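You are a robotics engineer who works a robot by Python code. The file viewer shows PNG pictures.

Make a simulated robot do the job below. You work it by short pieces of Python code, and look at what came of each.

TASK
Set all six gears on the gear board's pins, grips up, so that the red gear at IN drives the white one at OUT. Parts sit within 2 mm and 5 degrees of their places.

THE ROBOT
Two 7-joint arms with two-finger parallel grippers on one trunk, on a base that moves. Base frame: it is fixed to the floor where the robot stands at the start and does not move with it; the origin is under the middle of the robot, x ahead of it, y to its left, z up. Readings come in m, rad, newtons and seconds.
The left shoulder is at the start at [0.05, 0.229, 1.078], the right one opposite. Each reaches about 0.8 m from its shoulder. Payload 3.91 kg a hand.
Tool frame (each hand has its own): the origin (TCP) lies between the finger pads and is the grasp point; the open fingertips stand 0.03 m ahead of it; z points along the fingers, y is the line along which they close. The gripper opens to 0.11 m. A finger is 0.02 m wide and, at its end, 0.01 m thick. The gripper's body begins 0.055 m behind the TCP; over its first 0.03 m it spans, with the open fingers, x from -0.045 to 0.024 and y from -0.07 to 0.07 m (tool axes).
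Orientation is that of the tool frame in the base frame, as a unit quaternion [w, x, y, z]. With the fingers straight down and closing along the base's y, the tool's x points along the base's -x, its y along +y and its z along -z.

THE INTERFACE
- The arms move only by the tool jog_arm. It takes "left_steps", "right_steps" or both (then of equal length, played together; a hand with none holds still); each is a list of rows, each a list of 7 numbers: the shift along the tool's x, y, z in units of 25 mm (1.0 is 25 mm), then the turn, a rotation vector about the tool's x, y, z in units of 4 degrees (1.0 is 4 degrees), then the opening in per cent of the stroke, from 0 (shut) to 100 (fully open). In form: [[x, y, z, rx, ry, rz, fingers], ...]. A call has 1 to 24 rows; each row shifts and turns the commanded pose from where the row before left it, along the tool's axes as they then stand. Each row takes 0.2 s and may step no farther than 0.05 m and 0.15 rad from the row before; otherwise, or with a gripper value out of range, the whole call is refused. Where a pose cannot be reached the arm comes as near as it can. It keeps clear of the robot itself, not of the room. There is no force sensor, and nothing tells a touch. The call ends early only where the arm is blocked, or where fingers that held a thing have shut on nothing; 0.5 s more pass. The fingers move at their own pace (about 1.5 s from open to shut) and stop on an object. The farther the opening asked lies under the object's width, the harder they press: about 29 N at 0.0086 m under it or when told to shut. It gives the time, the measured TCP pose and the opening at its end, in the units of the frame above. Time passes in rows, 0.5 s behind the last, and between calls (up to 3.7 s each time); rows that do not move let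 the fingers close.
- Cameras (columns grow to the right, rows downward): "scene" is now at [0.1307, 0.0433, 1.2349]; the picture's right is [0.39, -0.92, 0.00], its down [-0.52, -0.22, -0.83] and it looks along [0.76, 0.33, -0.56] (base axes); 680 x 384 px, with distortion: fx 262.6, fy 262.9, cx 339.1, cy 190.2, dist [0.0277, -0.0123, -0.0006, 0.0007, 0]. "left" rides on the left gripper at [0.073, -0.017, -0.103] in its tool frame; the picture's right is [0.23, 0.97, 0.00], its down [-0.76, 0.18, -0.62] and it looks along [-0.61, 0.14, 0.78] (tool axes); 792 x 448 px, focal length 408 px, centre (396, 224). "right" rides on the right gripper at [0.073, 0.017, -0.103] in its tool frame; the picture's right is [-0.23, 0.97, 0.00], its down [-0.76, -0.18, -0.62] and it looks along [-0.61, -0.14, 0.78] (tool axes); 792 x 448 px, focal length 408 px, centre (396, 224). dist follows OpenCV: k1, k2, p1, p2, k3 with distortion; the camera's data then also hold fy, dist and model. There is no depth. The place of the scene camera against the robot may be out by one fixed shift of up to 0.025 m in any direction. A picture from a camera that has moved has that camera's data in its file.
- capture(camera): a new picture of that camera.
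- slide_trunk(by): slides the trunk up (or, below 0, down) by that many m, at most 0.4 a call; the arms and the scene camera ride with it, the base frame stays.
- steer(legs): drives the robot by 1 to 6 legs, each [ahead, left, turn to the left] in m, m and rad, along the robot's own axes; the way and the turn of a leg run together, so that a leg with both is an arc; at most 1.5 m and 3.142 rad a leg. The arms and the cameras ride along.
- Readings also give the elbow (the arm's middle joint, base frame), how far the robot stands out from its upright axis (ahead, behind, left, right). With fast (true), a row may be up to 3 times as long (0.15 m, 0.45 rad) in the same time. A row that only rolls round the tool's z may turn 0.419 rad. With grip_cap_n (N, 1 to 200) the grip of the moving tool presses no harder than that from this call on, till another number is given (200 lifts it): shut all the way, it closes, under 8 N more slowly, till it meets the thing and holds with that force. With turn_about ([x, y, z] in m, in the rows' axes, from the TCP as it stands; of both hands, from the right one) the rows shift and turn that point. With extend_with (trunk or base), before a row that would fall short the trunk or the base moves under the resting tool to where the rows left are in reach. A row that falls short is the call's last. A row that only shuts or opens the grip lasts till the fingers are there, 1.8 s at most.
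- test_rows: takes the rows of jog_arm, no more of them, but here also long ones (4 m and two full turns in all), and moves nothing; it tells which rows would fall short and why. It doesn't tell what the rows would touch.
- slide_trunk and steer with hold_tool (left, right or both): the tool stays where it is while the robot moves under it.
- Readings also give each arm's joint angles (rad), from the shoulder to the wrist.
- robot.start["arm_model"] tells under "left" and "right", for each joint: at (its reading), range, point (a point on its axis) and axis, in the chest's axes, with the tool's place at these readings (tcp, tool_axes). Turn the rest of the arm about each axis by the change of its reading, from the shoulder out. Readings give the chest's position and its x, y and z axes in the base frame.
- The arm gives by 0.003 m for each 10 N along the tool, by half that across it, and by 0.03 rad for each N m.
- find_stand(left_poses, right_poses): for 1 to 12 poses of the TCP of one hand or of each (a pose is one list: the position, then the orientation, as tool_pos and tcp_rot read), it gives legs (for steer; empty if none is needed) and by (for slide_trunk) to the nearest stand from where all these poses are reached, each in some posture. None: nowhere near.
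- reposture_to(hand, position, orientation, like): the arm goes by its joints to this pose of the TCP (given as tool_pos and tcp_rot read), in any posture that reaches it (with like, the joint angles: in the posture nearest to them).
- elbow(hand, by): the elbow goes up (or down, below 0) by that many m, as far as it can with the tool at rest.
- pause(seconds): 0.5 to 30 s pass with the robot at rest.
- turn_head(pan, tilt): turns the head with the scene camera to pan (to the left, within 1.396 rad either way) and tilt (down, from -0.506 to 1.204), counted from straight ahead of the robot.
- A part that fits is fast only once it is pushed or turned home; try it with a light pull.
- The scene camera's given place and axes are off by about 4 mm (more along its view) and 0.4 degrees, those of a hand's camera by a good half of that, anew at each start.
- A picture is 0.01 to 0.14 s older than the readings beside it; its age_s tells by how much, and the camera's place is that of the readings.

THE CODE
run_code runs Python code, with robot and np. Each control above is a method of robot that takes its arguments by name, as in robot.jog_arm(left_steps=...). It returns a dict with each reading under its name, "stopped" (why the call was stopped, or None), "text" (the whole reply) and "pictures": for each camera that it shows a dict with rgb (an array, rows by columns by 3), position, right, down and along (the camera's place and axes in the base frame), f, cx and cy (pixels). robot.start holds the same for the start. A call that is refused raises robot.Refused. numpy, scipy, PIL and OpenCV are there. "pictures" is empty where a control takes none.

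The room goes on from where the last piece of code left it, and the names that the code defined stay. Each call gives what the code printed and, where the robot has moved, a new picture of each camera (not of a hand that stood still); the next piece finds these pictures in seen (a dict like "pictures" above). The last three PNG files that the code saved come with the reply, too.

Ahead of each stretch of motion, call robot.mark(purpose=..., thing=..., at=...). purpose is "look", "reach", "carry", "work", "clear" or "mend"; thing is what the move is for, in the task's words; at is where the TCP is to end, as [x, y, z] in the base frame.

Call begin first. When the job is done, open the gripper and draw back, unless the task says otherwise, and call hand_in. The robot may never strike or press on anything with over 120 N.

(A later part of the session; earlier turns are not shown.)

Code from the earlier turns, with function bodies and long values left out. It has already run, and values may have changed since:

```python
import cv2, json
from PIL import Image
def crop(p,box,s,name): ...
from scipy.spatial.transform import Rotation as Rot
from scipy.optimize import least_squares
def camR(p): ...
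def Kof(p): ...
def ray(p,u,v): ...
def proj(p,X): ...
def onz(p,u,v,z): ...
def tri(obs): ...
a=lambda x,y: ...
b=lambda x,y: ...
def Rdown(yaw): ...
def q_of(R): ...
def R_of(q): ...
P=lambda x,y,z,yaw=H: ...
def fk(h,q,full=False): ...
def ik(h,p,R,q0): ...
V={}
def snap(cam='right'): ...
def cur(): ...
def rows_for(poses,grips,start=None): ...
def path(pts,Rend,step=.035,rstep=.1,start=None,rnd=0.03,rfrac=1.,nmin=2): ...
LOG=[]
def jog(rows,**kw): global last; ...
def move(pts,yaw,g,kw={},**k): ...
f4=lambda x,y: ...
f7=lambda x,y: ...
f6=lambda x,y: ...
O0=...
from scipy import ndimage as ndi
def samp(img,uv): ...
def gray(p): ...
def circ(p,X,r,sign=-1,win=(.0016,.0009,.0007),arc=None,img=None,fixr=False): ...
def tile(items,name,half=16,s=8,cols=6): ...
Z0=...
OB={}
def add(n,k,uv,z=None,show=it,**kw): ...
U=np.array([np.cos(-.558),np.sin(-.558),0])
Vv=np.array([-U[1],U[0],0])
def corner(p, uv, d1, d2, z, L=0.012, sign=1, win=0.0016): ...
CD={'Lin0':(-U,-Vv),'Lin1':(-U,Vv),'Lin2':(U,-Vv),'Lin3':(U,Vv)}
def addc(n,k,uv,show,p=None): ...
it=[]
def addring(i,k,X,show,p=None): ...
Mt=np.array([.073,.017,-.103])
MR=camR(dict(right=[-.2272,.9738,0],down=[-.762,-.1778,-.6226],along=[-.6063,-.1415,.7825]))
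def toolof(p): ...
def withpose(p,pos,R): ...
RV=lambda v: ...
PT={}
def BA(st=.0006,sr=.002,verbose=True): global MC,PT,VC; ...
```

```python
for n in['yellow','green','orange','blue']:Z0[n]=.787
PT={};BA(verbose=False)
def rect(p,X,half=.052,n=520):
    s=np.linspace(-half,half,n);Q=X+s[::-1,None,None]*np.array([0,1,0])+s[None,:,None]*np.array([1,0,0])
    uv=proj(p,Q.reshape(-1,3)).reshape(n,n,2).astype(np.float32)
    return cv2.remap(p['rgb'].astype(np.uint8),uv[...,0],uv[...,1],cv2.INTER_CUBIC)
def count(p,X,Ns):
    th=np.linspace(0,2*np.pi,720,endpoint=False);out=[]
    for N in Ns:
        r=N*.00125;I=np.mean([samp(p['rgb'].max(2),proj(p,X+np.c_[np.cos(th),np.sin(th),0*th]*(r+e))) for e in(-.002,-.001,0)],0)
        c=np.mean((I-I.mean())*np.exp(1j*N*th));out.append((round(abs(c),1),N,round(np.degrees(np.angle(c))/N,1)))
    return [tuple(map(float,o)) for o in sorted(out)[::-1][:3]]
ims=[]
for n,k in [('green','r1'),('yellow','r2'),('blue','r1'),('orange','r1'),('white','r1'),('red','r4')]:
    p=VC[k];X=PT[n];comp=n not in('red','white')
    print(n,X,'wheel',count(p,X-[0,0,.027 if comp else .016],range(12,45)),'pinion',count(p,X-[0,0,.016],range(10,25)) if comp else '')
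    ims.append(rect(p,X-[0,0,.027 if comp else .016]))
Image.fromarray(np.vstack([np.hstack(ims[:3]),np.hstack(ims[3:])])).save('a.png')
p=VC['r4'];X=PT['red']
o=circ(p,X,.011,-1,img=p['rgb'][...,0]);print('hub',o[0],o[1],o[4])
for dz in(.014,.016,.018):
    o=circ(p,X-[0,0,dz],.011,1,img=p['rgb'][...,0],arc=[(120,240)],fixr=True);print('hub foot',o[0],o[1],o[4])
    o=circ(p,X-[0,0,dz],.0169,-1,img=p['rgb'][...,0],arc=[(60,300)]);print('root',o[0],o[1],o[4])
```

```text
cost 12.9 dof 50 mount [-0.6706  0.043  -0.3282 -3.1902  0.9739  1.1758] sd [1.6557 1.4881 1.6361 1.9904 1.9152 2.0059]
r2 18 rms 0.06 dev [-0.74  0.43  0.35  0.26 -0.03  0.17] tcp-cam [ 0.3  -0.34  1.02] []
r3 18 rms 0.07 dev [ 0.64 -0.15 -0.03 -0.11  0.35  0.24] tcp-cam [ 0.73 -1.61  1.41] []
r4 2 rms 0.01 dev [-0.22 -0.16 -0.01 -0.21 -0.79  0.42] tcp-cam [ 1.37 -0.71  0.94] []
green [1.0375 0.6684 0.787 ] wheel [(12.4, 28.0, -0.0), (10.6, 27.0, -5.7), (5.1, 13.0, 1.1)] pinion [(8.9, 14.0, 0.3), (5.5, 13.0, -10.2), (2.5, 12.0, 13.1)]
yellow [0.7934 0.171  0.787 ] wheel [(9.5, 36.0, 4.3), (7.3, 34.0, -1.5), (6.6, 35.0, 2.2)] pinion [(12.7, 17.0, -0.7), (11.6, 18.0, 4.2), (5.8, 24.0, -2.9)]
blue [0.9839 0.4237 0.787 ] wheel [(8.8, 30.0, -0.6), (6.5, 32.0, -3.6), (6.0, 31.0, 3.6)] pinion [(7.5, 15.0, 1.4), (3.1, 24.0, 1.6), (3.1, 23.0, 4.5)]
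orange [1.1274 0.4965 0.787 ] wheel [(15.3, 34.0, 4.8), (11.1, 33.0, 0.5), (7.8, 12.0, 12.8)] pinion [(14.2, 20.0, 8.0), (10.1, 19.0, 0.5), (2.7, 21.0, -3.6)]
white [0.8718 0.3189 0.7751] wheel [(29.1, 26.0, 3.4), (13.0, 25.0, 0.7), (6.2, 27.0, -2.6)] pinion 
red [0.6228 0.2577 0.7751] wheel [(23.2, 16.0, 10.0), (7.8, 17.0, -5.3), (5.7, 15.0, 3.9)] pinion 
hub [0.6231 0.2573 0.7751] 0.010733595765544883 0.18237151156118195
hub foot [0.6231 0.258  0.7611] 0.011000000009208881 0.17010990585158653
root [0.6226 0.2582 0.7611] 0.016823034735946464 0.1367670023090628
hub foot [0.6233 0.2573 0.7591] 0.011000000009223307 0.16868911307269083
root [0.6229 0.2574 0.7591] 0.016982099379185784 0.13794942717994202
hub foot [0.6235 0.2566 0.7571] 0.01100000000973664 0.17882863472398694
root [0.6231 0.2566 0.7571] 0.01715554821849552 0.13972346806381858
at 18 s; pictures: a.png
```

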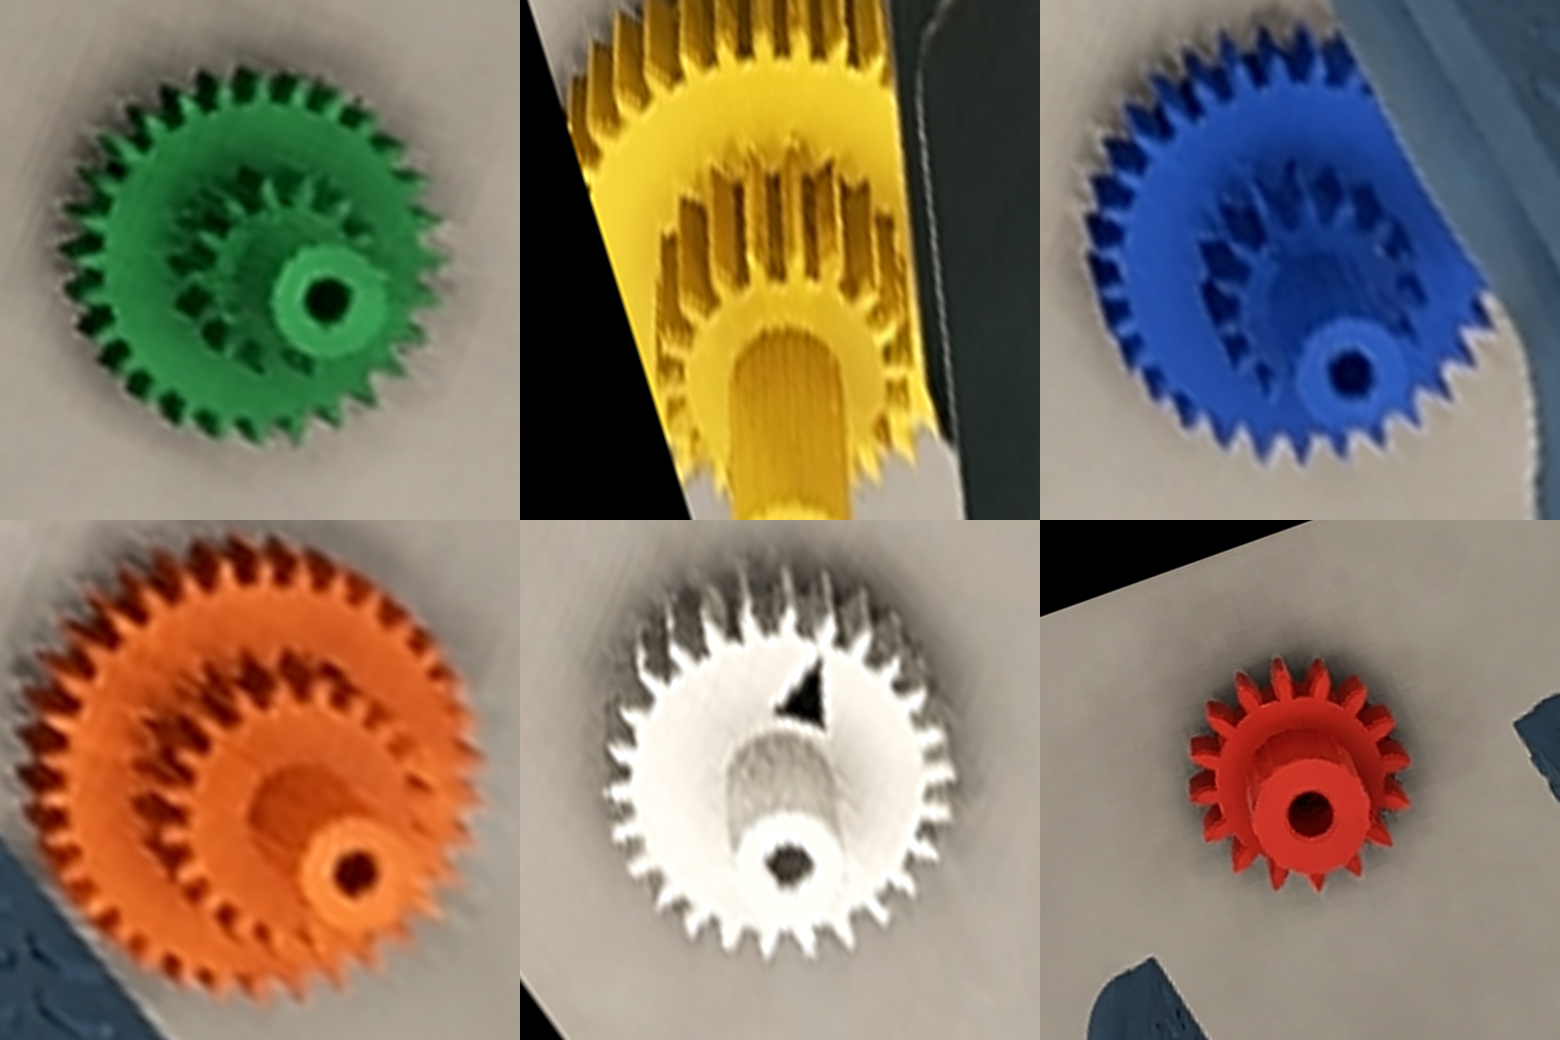

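```python
def toolcam(p):  # the picture with the camera's place in tool axes
    return dict(withpose(p,Mt+MC[:3],MR@RV(MC[3:])),cx=395.5,cy=223.5)
def toolpose(pc):
    R=camR(pc)@(MR@RV(MC[3:])).T;return pc['position']-R@(Mt+MC[:3]),R
tc=toolcam(V['r3'])
def ony(uv,y):
    o,d=ray(tc,*uv);return o+d*(y-o[1])/d[1]
g6=lambda x,y:(280+x/6-.5,40+y/6-.5)
for uv,y in [((245.2,162.8),-.055),((266.5,203),-.055),((556.5,93.5),.055),((556.5,146),.055),(g6(218,642),-.0273),(g6(323,900),-.0273),(g6(1158,437),.0273)]: print(uv,ony(uv,y))
tile([('',V['r3'],uv,[uv]) for uv in [(245.2,162.8),(266.5,203)]]+[('',V['r2'],uv,[uv]) for uv in [(556.5,93.5),(556.5,146)]],'a.png',cols=4)
print(toolpose(VC['r4']),cur())
```

```text
(245.2, 162.8) [ 0.0096 -0.055   0.0298]
(266.5, 203) [-0.0094 -0.055   0.0297]
(556.5, 93.5) [0.0145 0.055  0.0206]
(556.5, 146) [-0.0037  0.055   0.0199]
(315.8333333333333, 146.5) [ 0.0095 -0.0273  0.0306]
(333.3333333333333, 189.5) [-0.0102 -0.0273  0.0312]
(472.5, 112.33333333333333) [0.0223 0.0273 0.0036]
(array([0.623 , 0.2676, 0.8569]), array([[-0.5415,  0.8407,  0.001 ],
       [ 0.8407,  0.5415, -0.0007],
       [-0.0011,  0.0005, -1.    ]])) (array([0.6247, 0.2671, 0.8578]), array([[-0.5413,  0.8408,  0.001 ],
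       [ 0.8408,  0.5413,  0.0018],
       [ 0.001 ,  0.0018, -1.    ]]))
at 18 s; pictures: a.png
```

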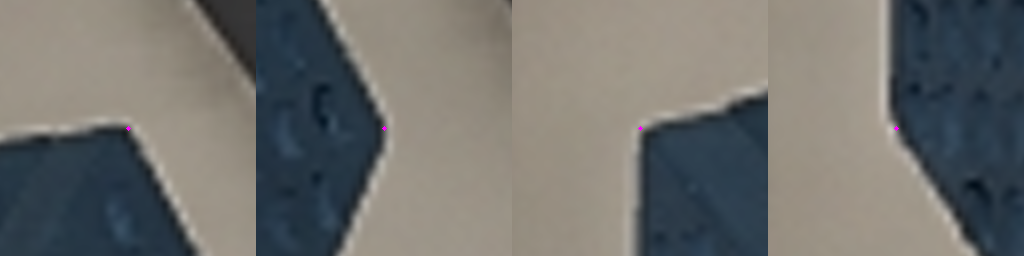

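```python
FO=[((245.2,162.8),1,-1,.11),((266.5,203),-1,-1,.11),((556.5,93.5),1,1,.11),((556.5,145.3),-1,1,.11),(g6(218,642),1,-1,.055),(g6(323,900),-1,-1,.055),(g6(1158,437),1,1,.055)]
def ff(v): return np.concatenate([proj(tc,[v[0]+sx*v[3],v[1]+sy*(g/2+v[4]),v[2]])[0]-uv for uv,sx,sy,g in FO])
s=least_squares(ff,[0,0,.03,.01,0],x_scale=1e-3);print(s.x*1e3,s.fun.round(2),np.sqrt(np.diag(np.linalg.inv(s.jac.T@s.jac)))*.3e3)
for k in VC:
    p,R=toolpose(VC[k]);print(k,R.T@(V[k]['tcp']-p)*1e3)
```

```text
[ 1.7286  1.7859 27.0752  9.4867  0.3069] [-0.42 -0.92  0.11 -0.02  0.36  0.73 -0.35 -0.15  0.26 -0.08 -0.13  0.18  0.14  0.16] [0.2177 0.0557 0.3984 0.0537 0.139 ]
r1 [-1.7241 -1.6388 -1.4638]
r2 [-1.3007 -0.1824 -0.6921]
r3 [-1.0269 -1.0821 -1.4186]
r4 [-1.3192  1.1373 -0.9345]
at 18 s; pictures: none, as the robot has not moved
```

```python
DIST=np.array([.055,.0625,.06125,.06125,.0575])
for n in['yellow','green','orange','blue']:Z0[n]=.785
def BA(st=.0006,sr=.0015,verbose=False):
    global VC,PT,MC
    ks=[k for k in V if k[0]=='r'];ns=[n for n in OB if OB[n]]
    def z0(n): return Z0.get(n) or (.76 if n[0] in 'Ls' else Z0['t'+n[1]]-.0235)
    P0=np.array([PT[n] if n in PT else np.mean([onz(V[k],*uv,z0(n)) for k,uv in OB[n].items()],0) for n in ns]);ix={n:i for i,n in enumerate(ns)}
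    ob={k:([ix[n] for n in ns if k in OB[n]],np.array([OB[n][k] for n in ns if k in OB[n]]).reshape(-1,2),np.array([.25 if n[0]=='c' else .15 for n in ns if k in OB[n]])) for k in ks}
    Rk={k:camR(V[k]) for k in ks}
    FP=np.array([[sx*.0095,sy*(g/2+.0003),.03] for uv,sx,sy,g in FO]);FU=np.array([o[0] for o in FO])
    def un(x):
        m=x[:6];d=x[6:6+6*len(ks)].reshape(-1,6);Pp=P0+x[6+6*len(ks):].reshape(-1,3)
        Rs=Rot.from_rotvec(m[3:]+d[:,3:]).as_matrix()
        return m,d,Pp,{k:(V[k]['position']+Rk[k]@MR.T@m[:3]+d[i,:3],Rk[k]@Rs[i]) for i,k in enumerate(ks)}
    pj=lambda c:c[:,:2]/c[:,2:]*408.2+[395.5,223.5]
    def f(x,det=False):
        m,d,Pp,C=un(x);r=[];D={}
        for k in ks:
            i,uv,s=ob[k];e=pj((Pp[i]-C[k][0])@C[k][1])-uv;r.append((e/s[:,None]).ravel());D[k]=e
        if det: return D
        r=np.concatenate(r);r=[r*np.sqrt(2/(np.sqrt(1+r*r/4)+1))]
        r.append((pj((FP-Mt-m[:3])@MR@RV(m[3:]))-FU).ravel()/.6)
        r+=[m[:3]/.0025,m[3:]/.003,d[:,:3].ravel()/st,d[:,3:].ravel()/sr,[(Pp[ix[n],2]-z0(n))/.05 for n in ns]]
        g=lambda n:Pp[ix[n]]
        h=np.array([g(f't{i}')-g(f'c{i}') for i in range(6)]);r+=[h[:,:2].ravel()/2e-5,(h[:,2]-h[:,2].mean())/5e-5]
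        t=np.array([g(f't{i}') for i in range(6)]);r+=[(np.diff(t[:,2])-[0,.011,.011,.011,.011])/4e-5,(np.linalg.norm(np.diff(t[:,:2],axis=0),axis=1)-DIST)/4e-5]
        for c in 'Ls':
            z=np.array([g(n)[2] for n in ns if n[0]==c]);r.append((z-z.mean())/3e-5)
        z=np.array([g(n)[2]-(0 if n in('red','white') else .011) for n in ['red','white','yellow','green','orange','blue']]);r.append((z-z.mean())/3e-4)
        return np.concatenate(r)
    s=least_squares(f,np.zeros(6+6*len(ks)+3*len(ns)),x_scale=1e-3,max_nfev=25,ftol=1e-5)
    m,d,Pp,C=un(s.x)
    PT={n:Pp[ix[n]] for n in ns};VC={k:dict(withpose(V[k],*C[k]),cx=395.5,cy=223.5) for k in ks};MC=m
    print('cost',round(2*s.cost,1),'dof',len(s.fun)-len(s.x)-len(ns),'mount',(m*1e3).round(2));D=f(s.x,True)
    for i,k in enumerate(ks):
        if verbose or i>=len(ks)-2:
            print(k,len(D[k]),'rms',np.sqrt((D[k]**2).mean()).round(2) if len(D[k]) else '-','dev',(d[i]*1e3).round(2),'tcp-vis',((V[k]['tcp']-toolpose(VC[k])[0])*1e3).round(2),[(ns[j],e.round(1)) for j,e in zip(ob[k][0],D[k]) if abs(e).max()>.6])
BA(verbose=True)
for n in PT: print(n,PT[n])
def integ(p,R,rows):
    for r in rows: p=p+R@np.array(r[:3])*.025;R=R@RV(np.radians(4*np.array(r[3:6])))
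    return p,R
for i in range(3):
    p,R=integ(*toolpose(VC[f'r{i+1}']),LOG[i][0]);p2,R2=toolpose(VC[f'r{i+2}']);print((p2-p)*1e3,Rot.from_matrix(R2@R.T).as_rotvec()*1e3)
print(toolpose(VC['r4']))
```

```text
cost 24.0 dof 70 mount [-2.4  -1.67  2.55 -3.07  0.2   2.87]
r1 13 rms 0.07 dev [ 0.2  -0.48 -0.33 -0.95 -0.12 -0.39] tcp-vis [ 1.64 -1.44  1.56] []
r2 18 rms 0.06 dev [-0.86  0.35  0.36  0.2  -0.19  0.27] tcp-vis [ 1.19 -0.69  0.67] []
r3 18 rms 0.07 dev [ 0.7   0.04 -0.06  0.13  0.52  0.4 ] tcp-vis [-0.02 -1.7   1.47] []
r4 2 rms 0.0 dev [-0.03  0.09  0.04  0.08  0.04  0.11] tcp-vis [ 1.39 -0.8   0.91] []
t0 [0.8663 0.6095 0.7826]
t1 [0.8586 0.555  0.7826]
t2 [0.8056 0.5219 0.7936]
t3 [0.8012 0.4608 0.8047]
t4 [0.7504 0.4266 0.8157]
t5 [0.7384 0.3704 0.8267]
sA [0.9402 0.6009 0.7591]
sB [0.7553 0.306  0.7591]
red [0.6226 0.2555 0.7718]
yellow [0.7932 0.1661 0.7828]
green [1.0388 0.6651 0.7828]
orange [1.1284 0.4926 0.7828]
blue [0.9845 0.4199 0.7828]
white [0.8718 0.3159 0.7718]
sC [0.6484 0.3728 0.7591]
Lin0 [0.8365 0.6483 0.7574]
Lin1 [0.8184 0.6193 0.7574]
Lgt0 [0.7813 0.5602 0.7574]
Lgt1 [0.7228 0.4668 0.7574]
Lgt2 [0.7643 0.5709 0.7574]
Lgt3 [0.7057 0.4775 0.7574]
Lou0 [0.6956 0.4234 0.7574]
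Lou1 [0.672  0.3859 0.7574]
Lou2 [0.6784 0.4341 0.7574]
Lou3 [0.6549 0.3967 0.7574]
c0 [0.8663 0.6095 0.7582]
c1 [0.8586 0.555  0.7583]
c2 [0.8056 0.522  0.7693]
c3 [0.8012 0.4609 0.7803]
c4 [0.7504 0.4266 0.7913]
c5 [0.7384 0.3704 0.8023]
[-1.3994  0.404  -0.5063] [4.9212 2.6757 5.1996]
[ 1.0026 -0.3697  1.5364] [-8.0148 -2.5508 -4.9424]
[ 0.7102  0.5744 -1.2005] [-1.1845  1.1815  1.1526]
(array([0.6233, 0.2679, 0.8569]), array([[-0.5422,  0.8403,  0.0014],
       [ 0.8403,  0.5422, -0.0003],
       [-0.001 ,  0.001 , -1.    ]]))
at 18 s; pictures: none, as the robot has not moved
```

```python
tgt=PT['red']+[0,0,.018]
robot.mark(purpose="reach",thing="red gear",at=tgt.tolist())
move([tgt+[0,0,.025],tgt],-1.0,40,step=.025,start=toolpose(VC['r4']))
V['r5']=snap()
def nominal(p): return dict(withpose(p,p['position']+camR(p)@MR.T@MC[:3],camR(p)@RV(MC[3:])),cx=395.5,cy=223.5)
it=[];add('red','r5',proj(nominal(V['r5']),PT['red'])[0],z=.7745,show=it,win=(.003,.0015,.0008));tile(it,'a.png',half=40,s=6,cols=1)
```

```text
t 19.3 stopped None [0.6224, 0.2542, 0.7911] [0.0, 0.479, 0.878, 0.001] gap 0.0436 [1.669, 2.145, -1.939, 1.904, -1.716, 1.319, -2.522] chest [0.5416, 0.8574, 1.0791]
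red r5 [0.6221 0.2579 0.7745] 4.31 [401.08 175.21] 0.079
at 19 s; pictures: scene, right, a.png
```

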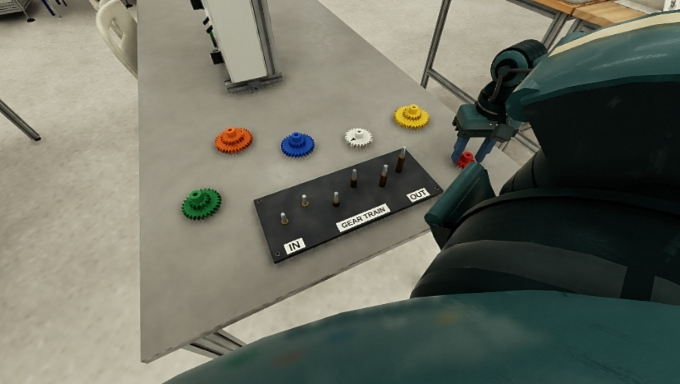

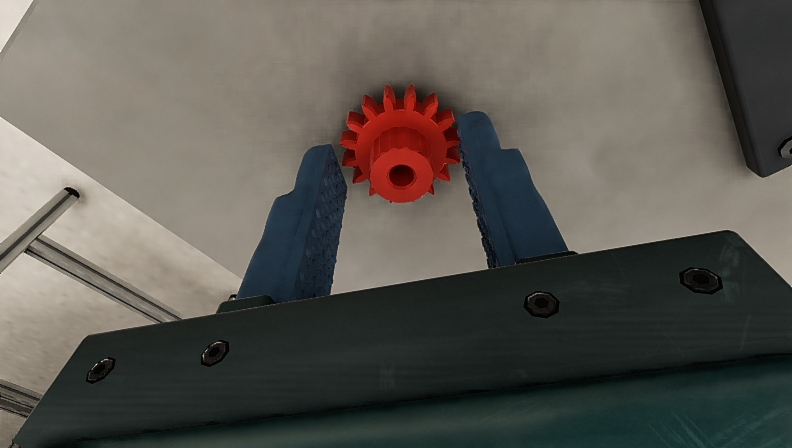

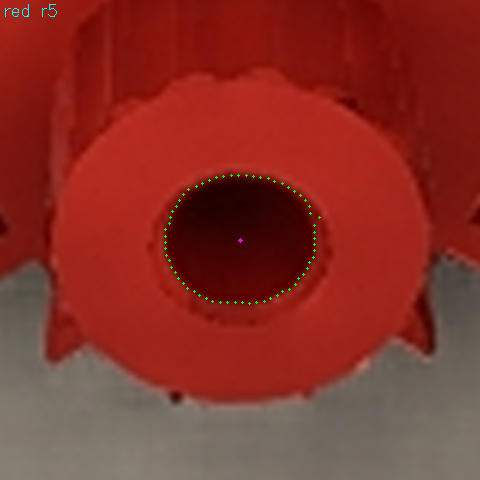

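```python
BA()
p,R=toolpose(VC['r5']);print(PT['red'],p,'in tool',R.T@(PT['red']-p)*1e3)
for k in['r3','r4','r5']:
    pc=VC[k];X=PT['red'];im=pc['rgb'][...,0]
    o=circ(pc,X,.0044,1,img=im);print(k,'bore',o[1])
    o=circ(pc,X-[0,0,.015],.0169,-1,img=im,arc=[(100,260)]);print('root',(o[0]-X)*1e3,o[1],o[4])
crop(V['r5'],(290,70,530,230),6,'a.png')
```

```text
cost 25.8 dof 72 mount [-2.37 -1.66  2.56 -3.25  0.25  2.68]
r4 2 rms 0.01 dev [-0.1  -0.14  0.22 -0.22 -0.02 -0.06] tcp-vis [ 1.46 -0.54  0.7 ] []
r5 1 rms 0.01 dev [ 0.12  0.55 -0.29  0.49  0.26  0.02] tcp-vis [ 1.3  -2.42  0.72] []
[0.6226 0.255  0.7718] [0.6211 0.2566 0.7904] in tool [-2.1325  0.3986 18.6272]
r3 bore 0.004153609758063555
root [  0.0218   0.6923 -15.    ] 0.016925132112395134 0.1257494795141652
r4 bore 0.004168604761997092
root [ -0.0241   0.0581 -15.    ] 0.017070178184291546 0.14936554875972477
r5 bore 0.00432117592276407
root [ -0.113    0.1276 -15.    ] 0.017177175418148706 0.2080639302769662
at 19 s; pictures: a.png
```

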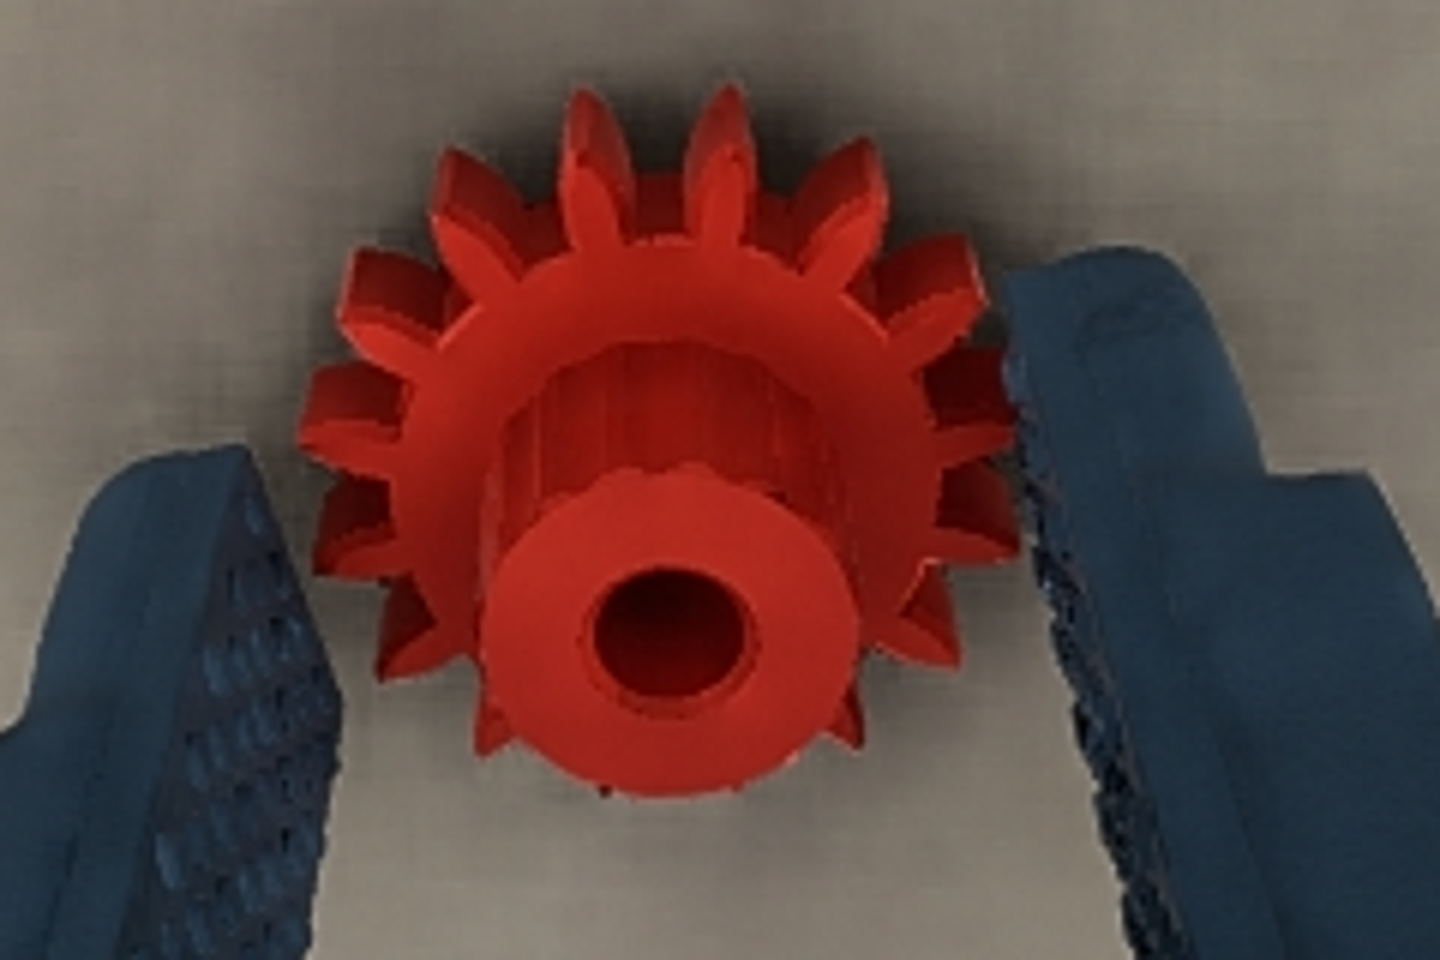

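```python
jog([[-.06,0,0.01,0,0,0,30],[0,0,0,0,0,0,0]],grip_cap_n=15)
G={};G['red0']=snap()
crop(G['red0'],(290,70,530,230),6,'a.png')
```

```text
t 20.8 stopped None [0.6237, 0.2527, 0.7917] [0.0, 0.48, 0.877, 0.001] gap 0.0201 [1.669, 2.138, -1.937, 1.895, -1.714, 1.319, -2.524] chest [0.5416, 0.8574, 1.0791]
at 21 s; pictures: scene, right, a.png
```

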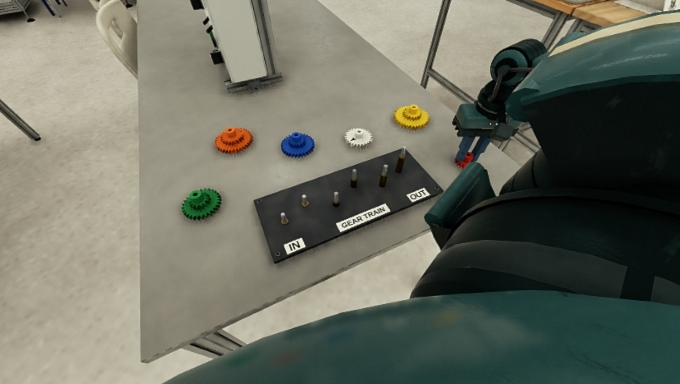

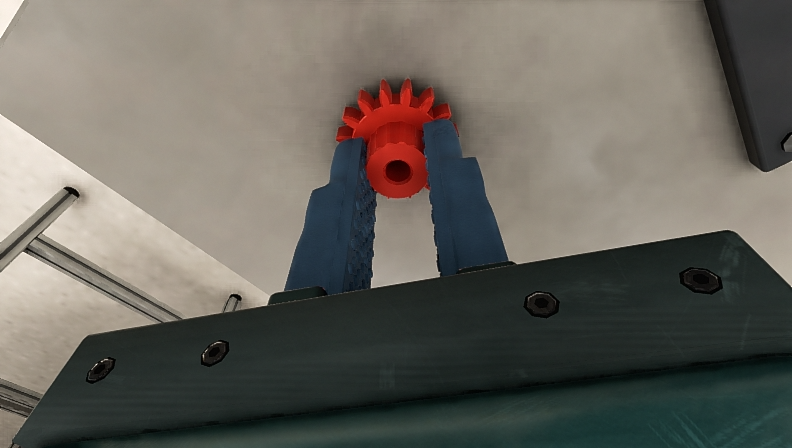

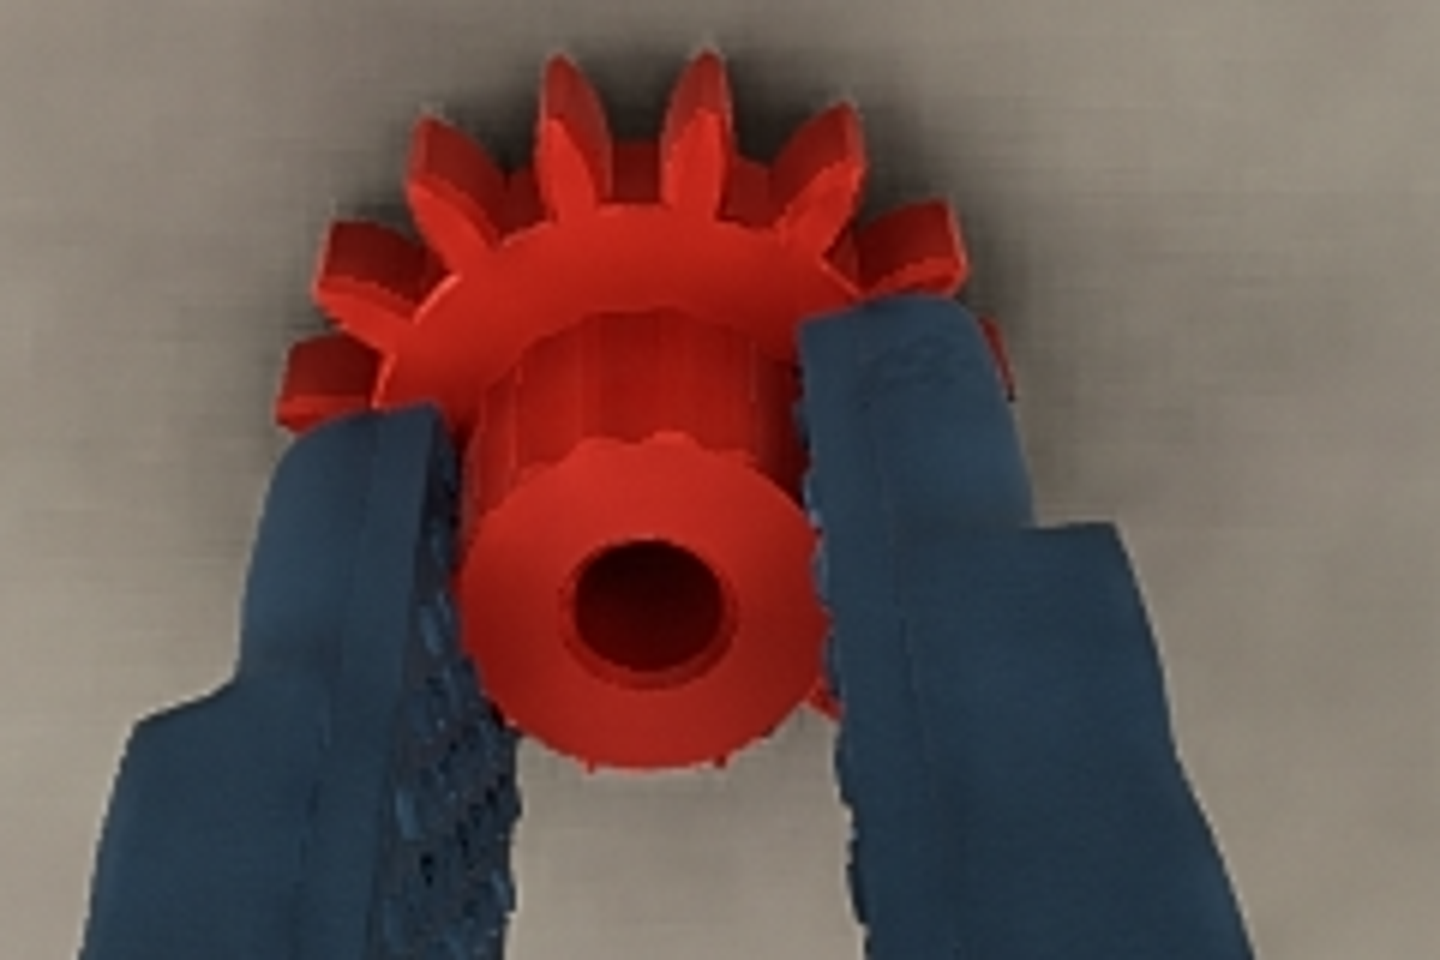

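```python
tgt=np.r_[PT['t0'][:2],.838]
robot.mark(purpose="carry",thing="red gear",at=[*PT['t0'][:2].tolist(),.803])
st=toolpose(nominal(G['red0']))
move([st[0]+[0,0,.10],tgt+[0,0,.055],tgt],-.558,0,step=.045,start=st,rnd=.06)
V['r6']=snap()
```

```text
t 24.3 stopped None [0.8659, 0.61, 0.8407] [-0.003, 0.277, 0.961, 0.001] gap 0.0201 [1.52, 0.937, -1.686, 2.187, -1.681, 1.459, -1.491] chest [0.5432, 0.8565, 1.0784]
at 24 s; pictures: scene, right
```

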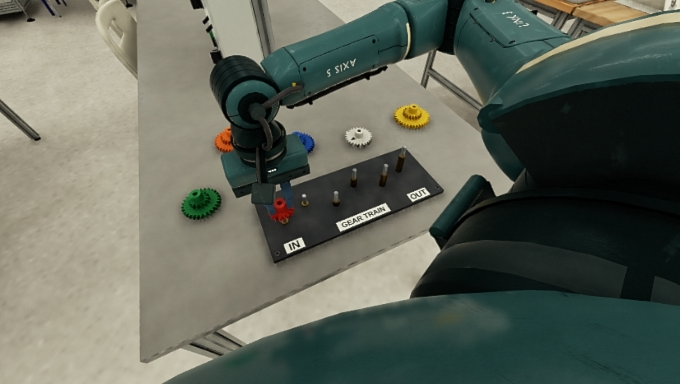

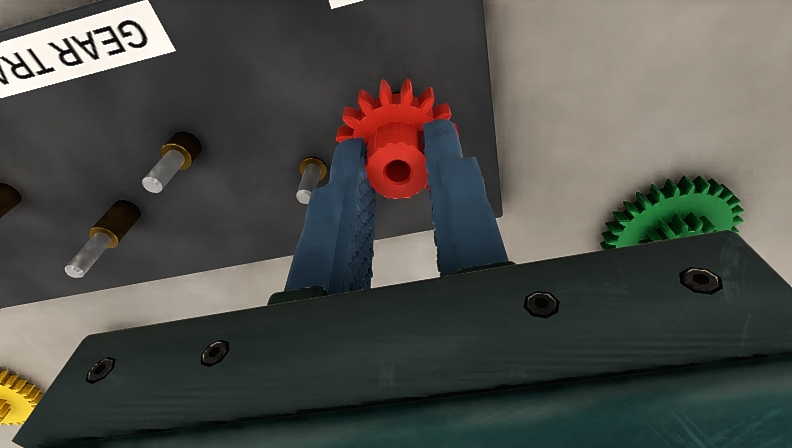

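```python
def pnp(p,obs,st=.0008,sr=.002):
    p0=nominal(p);R0=camR(p0);X=np.array([PT[n] for n in obs]);uv=np.array(list(obs.values()))
    mk=lambda v:withpose(p0,p0['position']+v[:3],R0@RV(v[3:]))
    s=least_squares(lambda v:np.r_[(proj(mk(v),X)-uv).ravel()/.3,v[:3]/st,v[3:]/sr],np.zeros(6),loss='soft_l1',x_scale=1e-3);return mk(s.x)
def observe(k,names,fn='a.png'):
    p=nominal(V[k])
    for rep in range(3):
        ob={};it=[]
        for n in names:
            X=PT[n]
            if n[0]=='t': o=circ(p,X,.004,-1,win=(.002,.001,.0006) if rep==0 else (.0007,.0005))[2:4]
            elif n[0]=='s': o=circ(p,X,.002,1,win=(.0015,.0008,.0007))[2:4]
            elif n[0]=='c': o=circ(p,X,.007,-1,arc=[(55,305)],img=p['rgb'][...,0]-p['rgb'][...,2],win=(.002,.0012,.0008) if rep==0 else (.0008,.0008))[2:4]
            elif n[0]=='L': o=corner(p,proj(p,X)[0],*CD[n],X[2],win=.0022 if rep==0 else .0012)[1:3]
            else: o=circ(p,X,.0043,1,img=p['rgb'].max(2),win=(.004,.003,.0015,.0008))[2:4]
            if np.isfinite(o[0]).all(): ob[n]=o[0];it.append((n,p,o[0],o[1]))
        p=pnp(V[k],ob)
    for n in OB: OB[n].pop(k,None)
    for n in ob: OB[n][k]=ob[n]
    tile(it,fn,half=22,s=5,cols=min(7,len(it)))
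def inhand(p,z):
    t=toolcam(p);o=circ(t,[0,0,z],.0043,1,img=p['rgb'].max(2),win=(.003,.0015,.0008));return o[0],o[1],o[2]
observe('r6',['t1','t2','t3','c1','c2','c3','Lgt0','Lin1']);BA()
print(inhand(G['red0'],.0184),inhand(V['r6'],.0184))
HB=dict(red=.025,white=.025,green=.036,yellow=.036,blue=.036,orange=.036)
def status(k,n,i,z):
    p,R=toolpose(VC[k]);h=inhand(V[k],z);B=p+R@(h[0]+[0,0,HB[n]])
    print('tcp',p,'tilt mrad',R[:2,2]*1e3,'in hand',h[0]*1e3,round(h[1]*1e3,3),h[2],'bottom - seat mm',(B-PT[f'c{i}'])*1e3);return p,R,h[0]
status('r6','red',0,.0184)
```

```text
numpy/_core/fromnumeric.py:3860: RuntimeWarning: Mean of empty slice.
  return _methods._mean(a, axis=axis, dtype=dtype,
numpy/_core/_methods.py:144: RuntimeWarning: invalid value encountered in scalar divide
  ret = ret.dtype.type(ret / rcount)
Traceback (most recent call last):
  File "code26", line 24, in <module>
    observe('r6',['t1','t2','t3','c1','c2','c3','Lgt0','Lin1']);BA()
    ~~~~~~~^^^^^^^^^^^^^^^^^^^^^^^^^^^^^^^^^^^^^^^^^^^^^^^^^^^^
  File "code26", line 15, in observe
    elif n[0]=='L': o=corner(p,proj(p,X)[0],*CD[n],X[2],win=.0022 if rep==0 else .0012)[1:3]
                      ~~~~~~^^^^^^^^^^^^^^^^^^^^^^^^^^^^^^^^^^^^^^^^^^^^^^^^^^^^^^^^^^^
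  File "code16", line 12, in corner
    G=sign*ndi.gaussian_filter1d(samp(g,uvq),.45*px/(s[1]-s[0]),axis=1,order=1,mode='nearest');E=Q[np.arange(16),G.argmax(1)][ok]
           ~~~~~~~~~~~~~~~~~~~~~^^^^^^^^^^^^^^^^^^^^^^^^^^^^^^^^^^^^^^^^^^^^^^^^^^^^^^^^^^^^^^
ValueError: cannot convert float NaN to integer
at 24 s; pictures: none, as the robot has not moved
```

```python
observe('r6',['t1','t2','t3','c1','c2','c3','Lgt0']);BA()
print(inhand(G['red0'],.0184),inhand(V['r6'],.0184))
HB=dict(red=.025,white=.025,green=.036,yellow=.036,blue=.036,orange=.036)
def status(k,n,i,z):
    p,R=toolpose(VC[k]);h=inhand(V[k],z);B=p+R@(h[0]+[0,0,HB[n]])
    print('tcp',p,'tilt mrad',R[:2,2]*1e3,'in hand',h[0]*1e3,round(h[1]*1e3,3),h[2],'bottom - seat mm',(B-PT[f'c{i}'])*1e3);return p,R,h[0]
status('r6','red',0,.0184)
p,R=toolpose(VC['r5']);print(PT['red'],PT['c0'],'in tool',R.T@(PT['red']-p)*1e3)
```

```text
cost 34.1 dof 86 mount [-2.32 -1.63  2.59 -3.7   0.01  3.33]
r5 1 rms 0.01 dev [ 0.21  0.43 -0.21  0.35  0.3   0.03] tcp-vis [ 1.21 -2.3   0.63] []
r6 7 rms 0.06 dev [-0.48  0.62 -0.76  1.34  0.36  0.08] tcp-vis [ 1.69 -1.02  1.22] []
(array([ 0.0001, -0.0004,  0.0184]), np.float64(0.004265935263618538), array([397.41  , 170.6157])) (array([ 0.0001, -0.0004,  0.0184]), np.float64(0.004283899002961724), array([397.4629, 170.6261]))
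tcp [0.8642 0.611  0.8395] tilt mrad [-4.0627  4.749 ] in hand [ 0.0573 -0.3648 18.4   ] 4.284 [397.4629 170.6261] bottom - seat mm [-2.7531  1.9682 37.4437]
[0.6226 0.2551 0.7721] [0.8665 0.609  0.7586] in tool [-1.9642  0.4332 18.3582]
at 24 s; pictures: a.png
```

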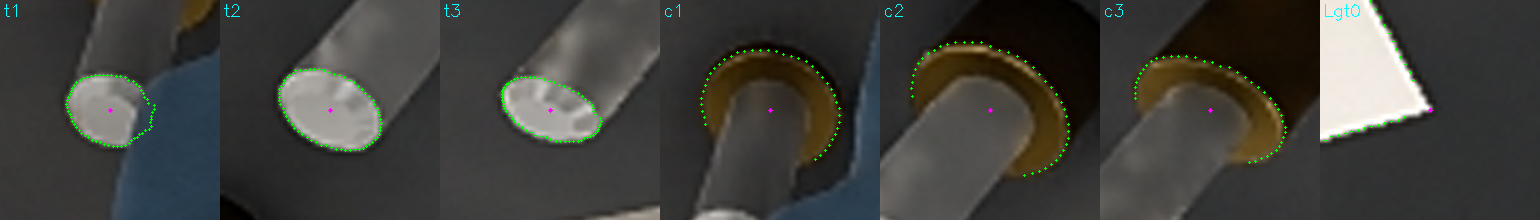

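```python
def yawof(R): return np.arctan2(-R[0,1],R[1,1])
def goto(stt,n,i,hgt,dyaw=0,level=True,nmin=3,step=.008,first=None):
    p,R,h=stt;Rn=Rdown(yawof(R)+dyaw) if level else RV([0,0,dyaw])@R
    t=PT[f'c{i}']+[0,0,hgt]-Rn@(h+[0,0,HB[n]])
    pts=[t] if first is None else [np.r_[t[:2],p[2]-first],t]
    ps=path(pts,Rn,step=step,start=(p,R),nmin=nmin,rnd=.001);return jog(rows_for(ps,[0]*len(ps),(p,R)))
goto(status('r6','red',0,.0184),'red',0,.028)
V['r7']=snap();observe('r7',['t2','t3','c1','c2','c3','Lgt0']);BA();status('r7','red',0,.0184)
```

```text
tcp [0.8642 0.611  0.8395] tilt mrad [-4.0627  4.749 ] in hand [ 0.0573 -0.3648 18.4   ] 4.284 [397.4629 170.6261] bottom - seat mm [-2.7531  1.9682 37.4437]
t 25.3 stopped None [0.867, 0.6077, 0.8328] [0.001, 0.277, 0.961, -0.001] gap 0.0201 [1.524, 0.935, -1.721, 2.176, -1.705, 1.435, -1.492] chest [0.5432, 0.8566, 1.0789]
cost 36.3 dof 98 mount [-2.3  -1.62  2.6  -3.88 -0.03  3.55]
r6 7 rms 0.05 dev [-0.46  0.5  -0.8   1.25  0.44 -0.07] tcp-vis [ 1.65 -0.91  1.26] []
r7 6 rms 0.06 dev [-0.06  0.4   0.2   0.36  0.06  0.64] tcp-vis [ 0.76 -0.3   1.78] []
tcp [0.8662 0.608  0.831 ] tilt mrad [ 3.8678 -3.9762] in hand [ 0.0625 -0.3903 18.4   ] 4.3 [397.3877 170.634 ] bottom - seat mm [-0.442  -1.3344 28.9787]
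at 25 s; pictures: scene, right, a.png
```

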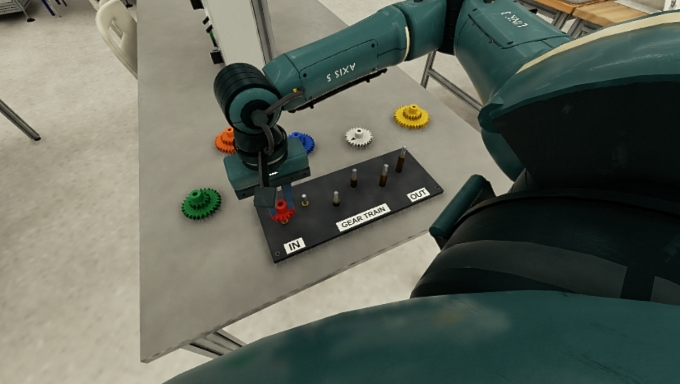

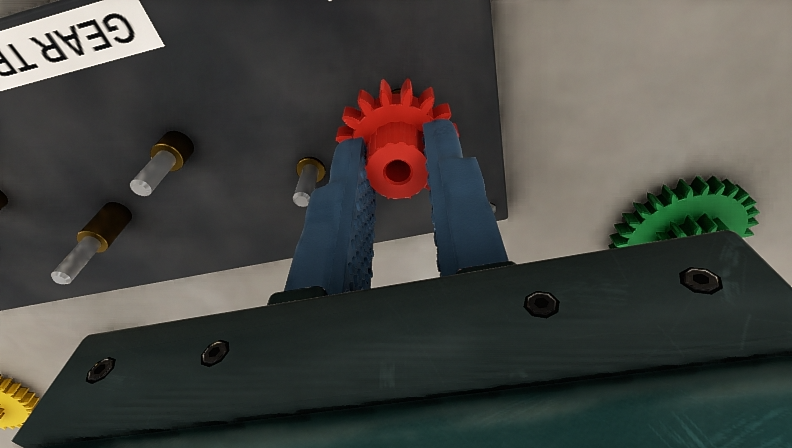

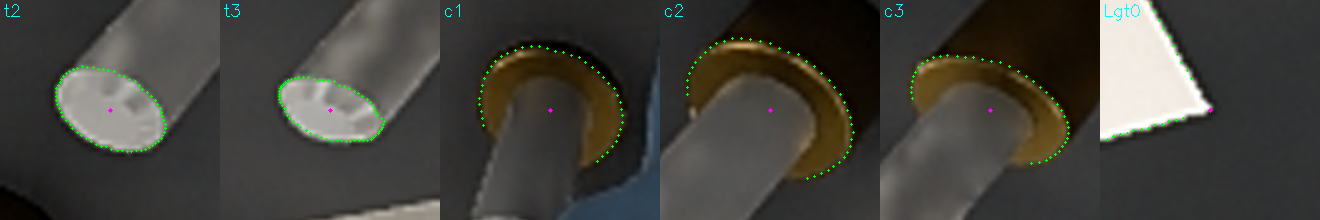

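```python
goto(status('r7','red',0,.0184),'red',0,.0205,level=False,first=.002,nmin=4)
V['r8']=snap();observe('r8',['t2','t3','c2','c3','Lgt0']);BA();status('r8','red',0,.0184)
```

```text
tcp [0.8662 0.608  0.831 ] tilt mrad [ 3.8678 -3.9762] in hand [ 0.0625 -0.3903 18.4   ] 4.3 [397.3877 170.634 ] bottom - seat mm [-0.442  -1.3344 28.9787]
t 26.4 stopped None [0.8678, 0.6072, 0.8235] [0.0, 0.277, 0.961, -0.002] gap 0.0201 [1.504, 0.925, -1.73, 2.164, -1.728, 1.422, -1.492] chest [0.5433, 0.8564, 1.0789]
cost 38.1 dof 108 mount [-2.27 -1.61  2.62 -4.07 -0.07  3.69]
r7 6 rms 0.06 dev [-0.06  0.29  0.17  0.43  0.03  0.49] tcp-vis [ 0.77 -0.18  1.81] []
r8 5 rms 0.04 dev [ 0.09  0.53  0.12 -0.2   0.22  0.58] tcp-vis [ 0.08 -1.43  1.95] []
tcp [0.8677 0.6086 0.8215] tilt mrad [ 1.1893 -4.9373] in hand [ 0.056  -0.3961 18.4   ] 4.289 [397.3736 170.6594] bottom - seat mm [ 0.9216 -0.6461 19.5114]
at 26 s; pictures: scene, right, a.png
```

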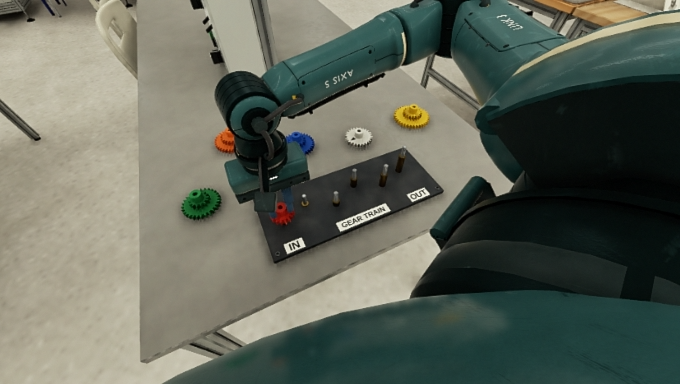

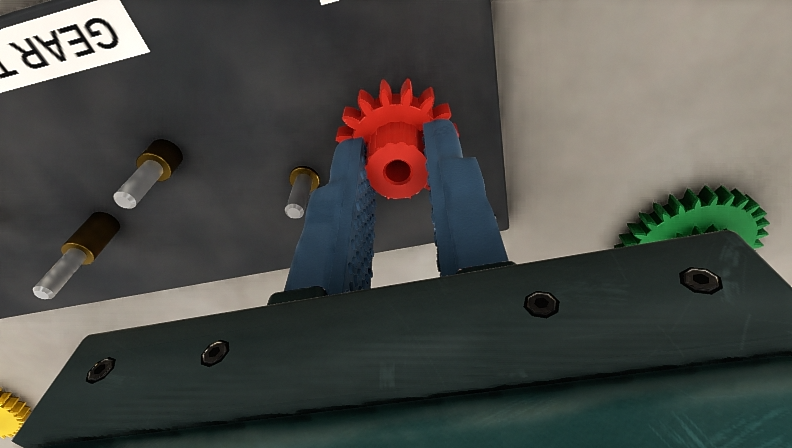

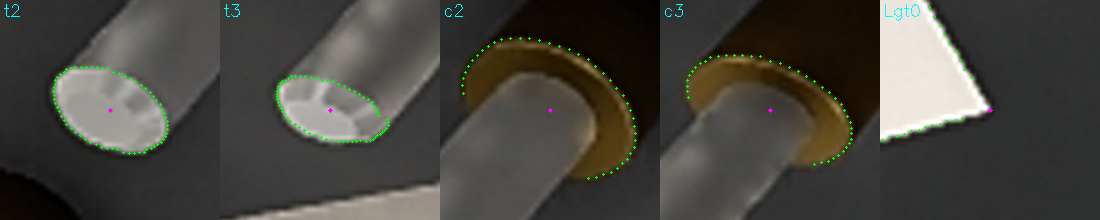

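```python
goto(status('r8','red',0,.0174),'red',0,.0003,level=False,nmin=4)
V['r9']=snap();observe('r9',['t1','t2','c1','c2','c3','Lgt0']);BA();status('r9','red',0,.0174)
crop(V['r9'],(290,70,530,230),5,'b.png')
```

```text
tcp [0.8677 0.6086 0.8215] tilt mrad [ 1.1893 -4.9373] in hand [ 0.6606 -0.2664 17.4   ] 4.256 [397.3579 170.6371] bottom - seat mm [ 0.478  -0.2091 20.5088]
t 27.4 stopped None [0.8693, 0.6082, 0.8037] [0.001, 0.278, 0.96, -0.003] gap 0.0201 [1.461, 0.915, -1.754, 2.147, -1.78, 1.389, -1.487] chest [0.5423, 0.8551, 1.0793]
cost 56.9 dof 120 mount [-2.26 -1.67  2.62 -4.09  0.29  3.84]
r8 5 rms 0.04 dev [ 0.08  0.64  0.15 -0.13  0.24  0.66] tcp-vis [ 0.1  -1.54  1.93] []
r9 6 rms 0.34 dev [ 0.15 -0.39  0.27 -0.39  0.64  1.1 ] tcp-vis [ 1.73 -0.72  2.3 ] [('c1', array([0.9, 0.7]))]
tcp [0.8676 0.6089 0.8014] tilt mrad [ 1.4559 -6.4709] in hand [ 0.6974 -0.236  17.4   ] 4.252 [397.4485 170.5239] bottom - seat mm [0.3601 0.0076 0.4618]
at 27 s; pictures: scene, right, a.png, b.png
```

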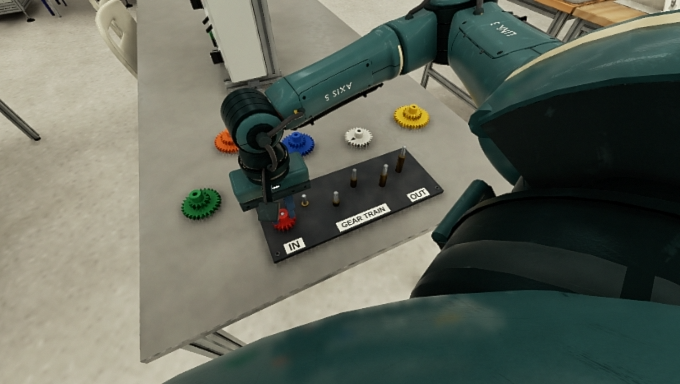

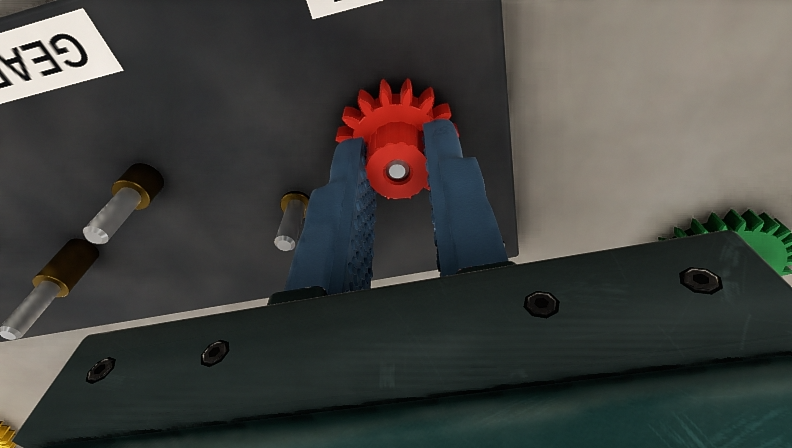

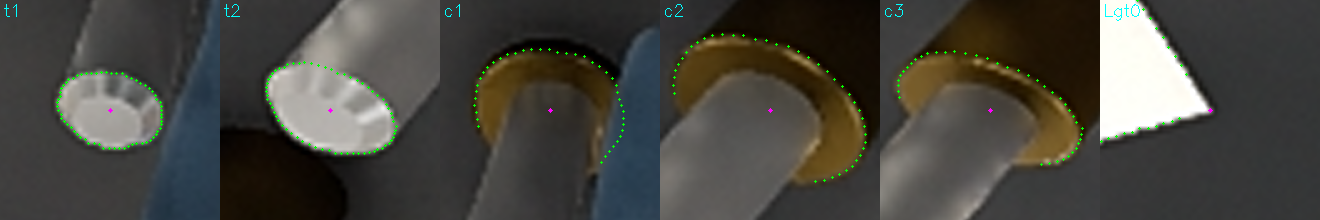

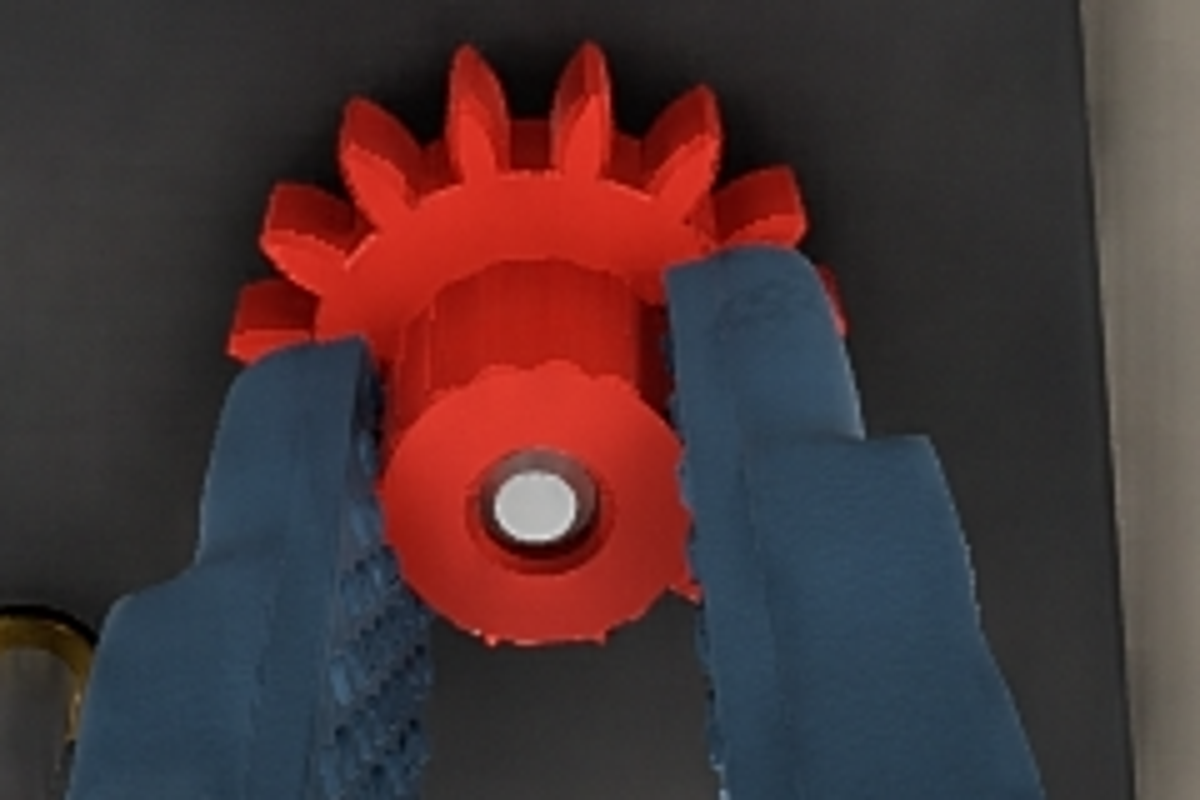

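```python
OB['c1'].pop('r9')
def release_and_go(k,n,nxt,yaw,zs=.865):
    st=toolpose(VC[k])
    robot.mark(purpose="clear",thing=n+" gear",at=(st[0]+[0,0,.04]).tolist())
    jog([[0,0,0,0,0,0,38]])
    G[n+'_rel']=snap()
    t=PT[nxt]+[0,0,.018]
    robot.mark(purpose="reach",thing=nxt+" gear",at=t.tolist())
    move([np.r_[st[0][:2],zs],np.r_[t[:2],zs],t+[0,0,.035]],yaw,40,step=.04,start=st,rnd=.03)
release_and_go('r9','red','green',-.558)
V['r10']=snap()
```

```text
t 27.9 stopped None [0.8703, 0.6103, 0.8019] [0.002, 0.273, 0.962, -0.003] gap 0.0417 [1.461, 0.909, -1.754, 2.145, -1.78, 1.389, -1.491] chest [0.5424, 0.8553, 1.0792]
t 30.2 stopped None [1.0402, 0.6659, 0.8353] [0.0, 0.274, 0.962, 0.003] gap 0.045 [1.515, 0.44, -1.656, 1.412, -1.6, 1.45, -1.777] chest [0.5424, 0.8553, 1.0797]
at 30 s; pictures: scene, right
```

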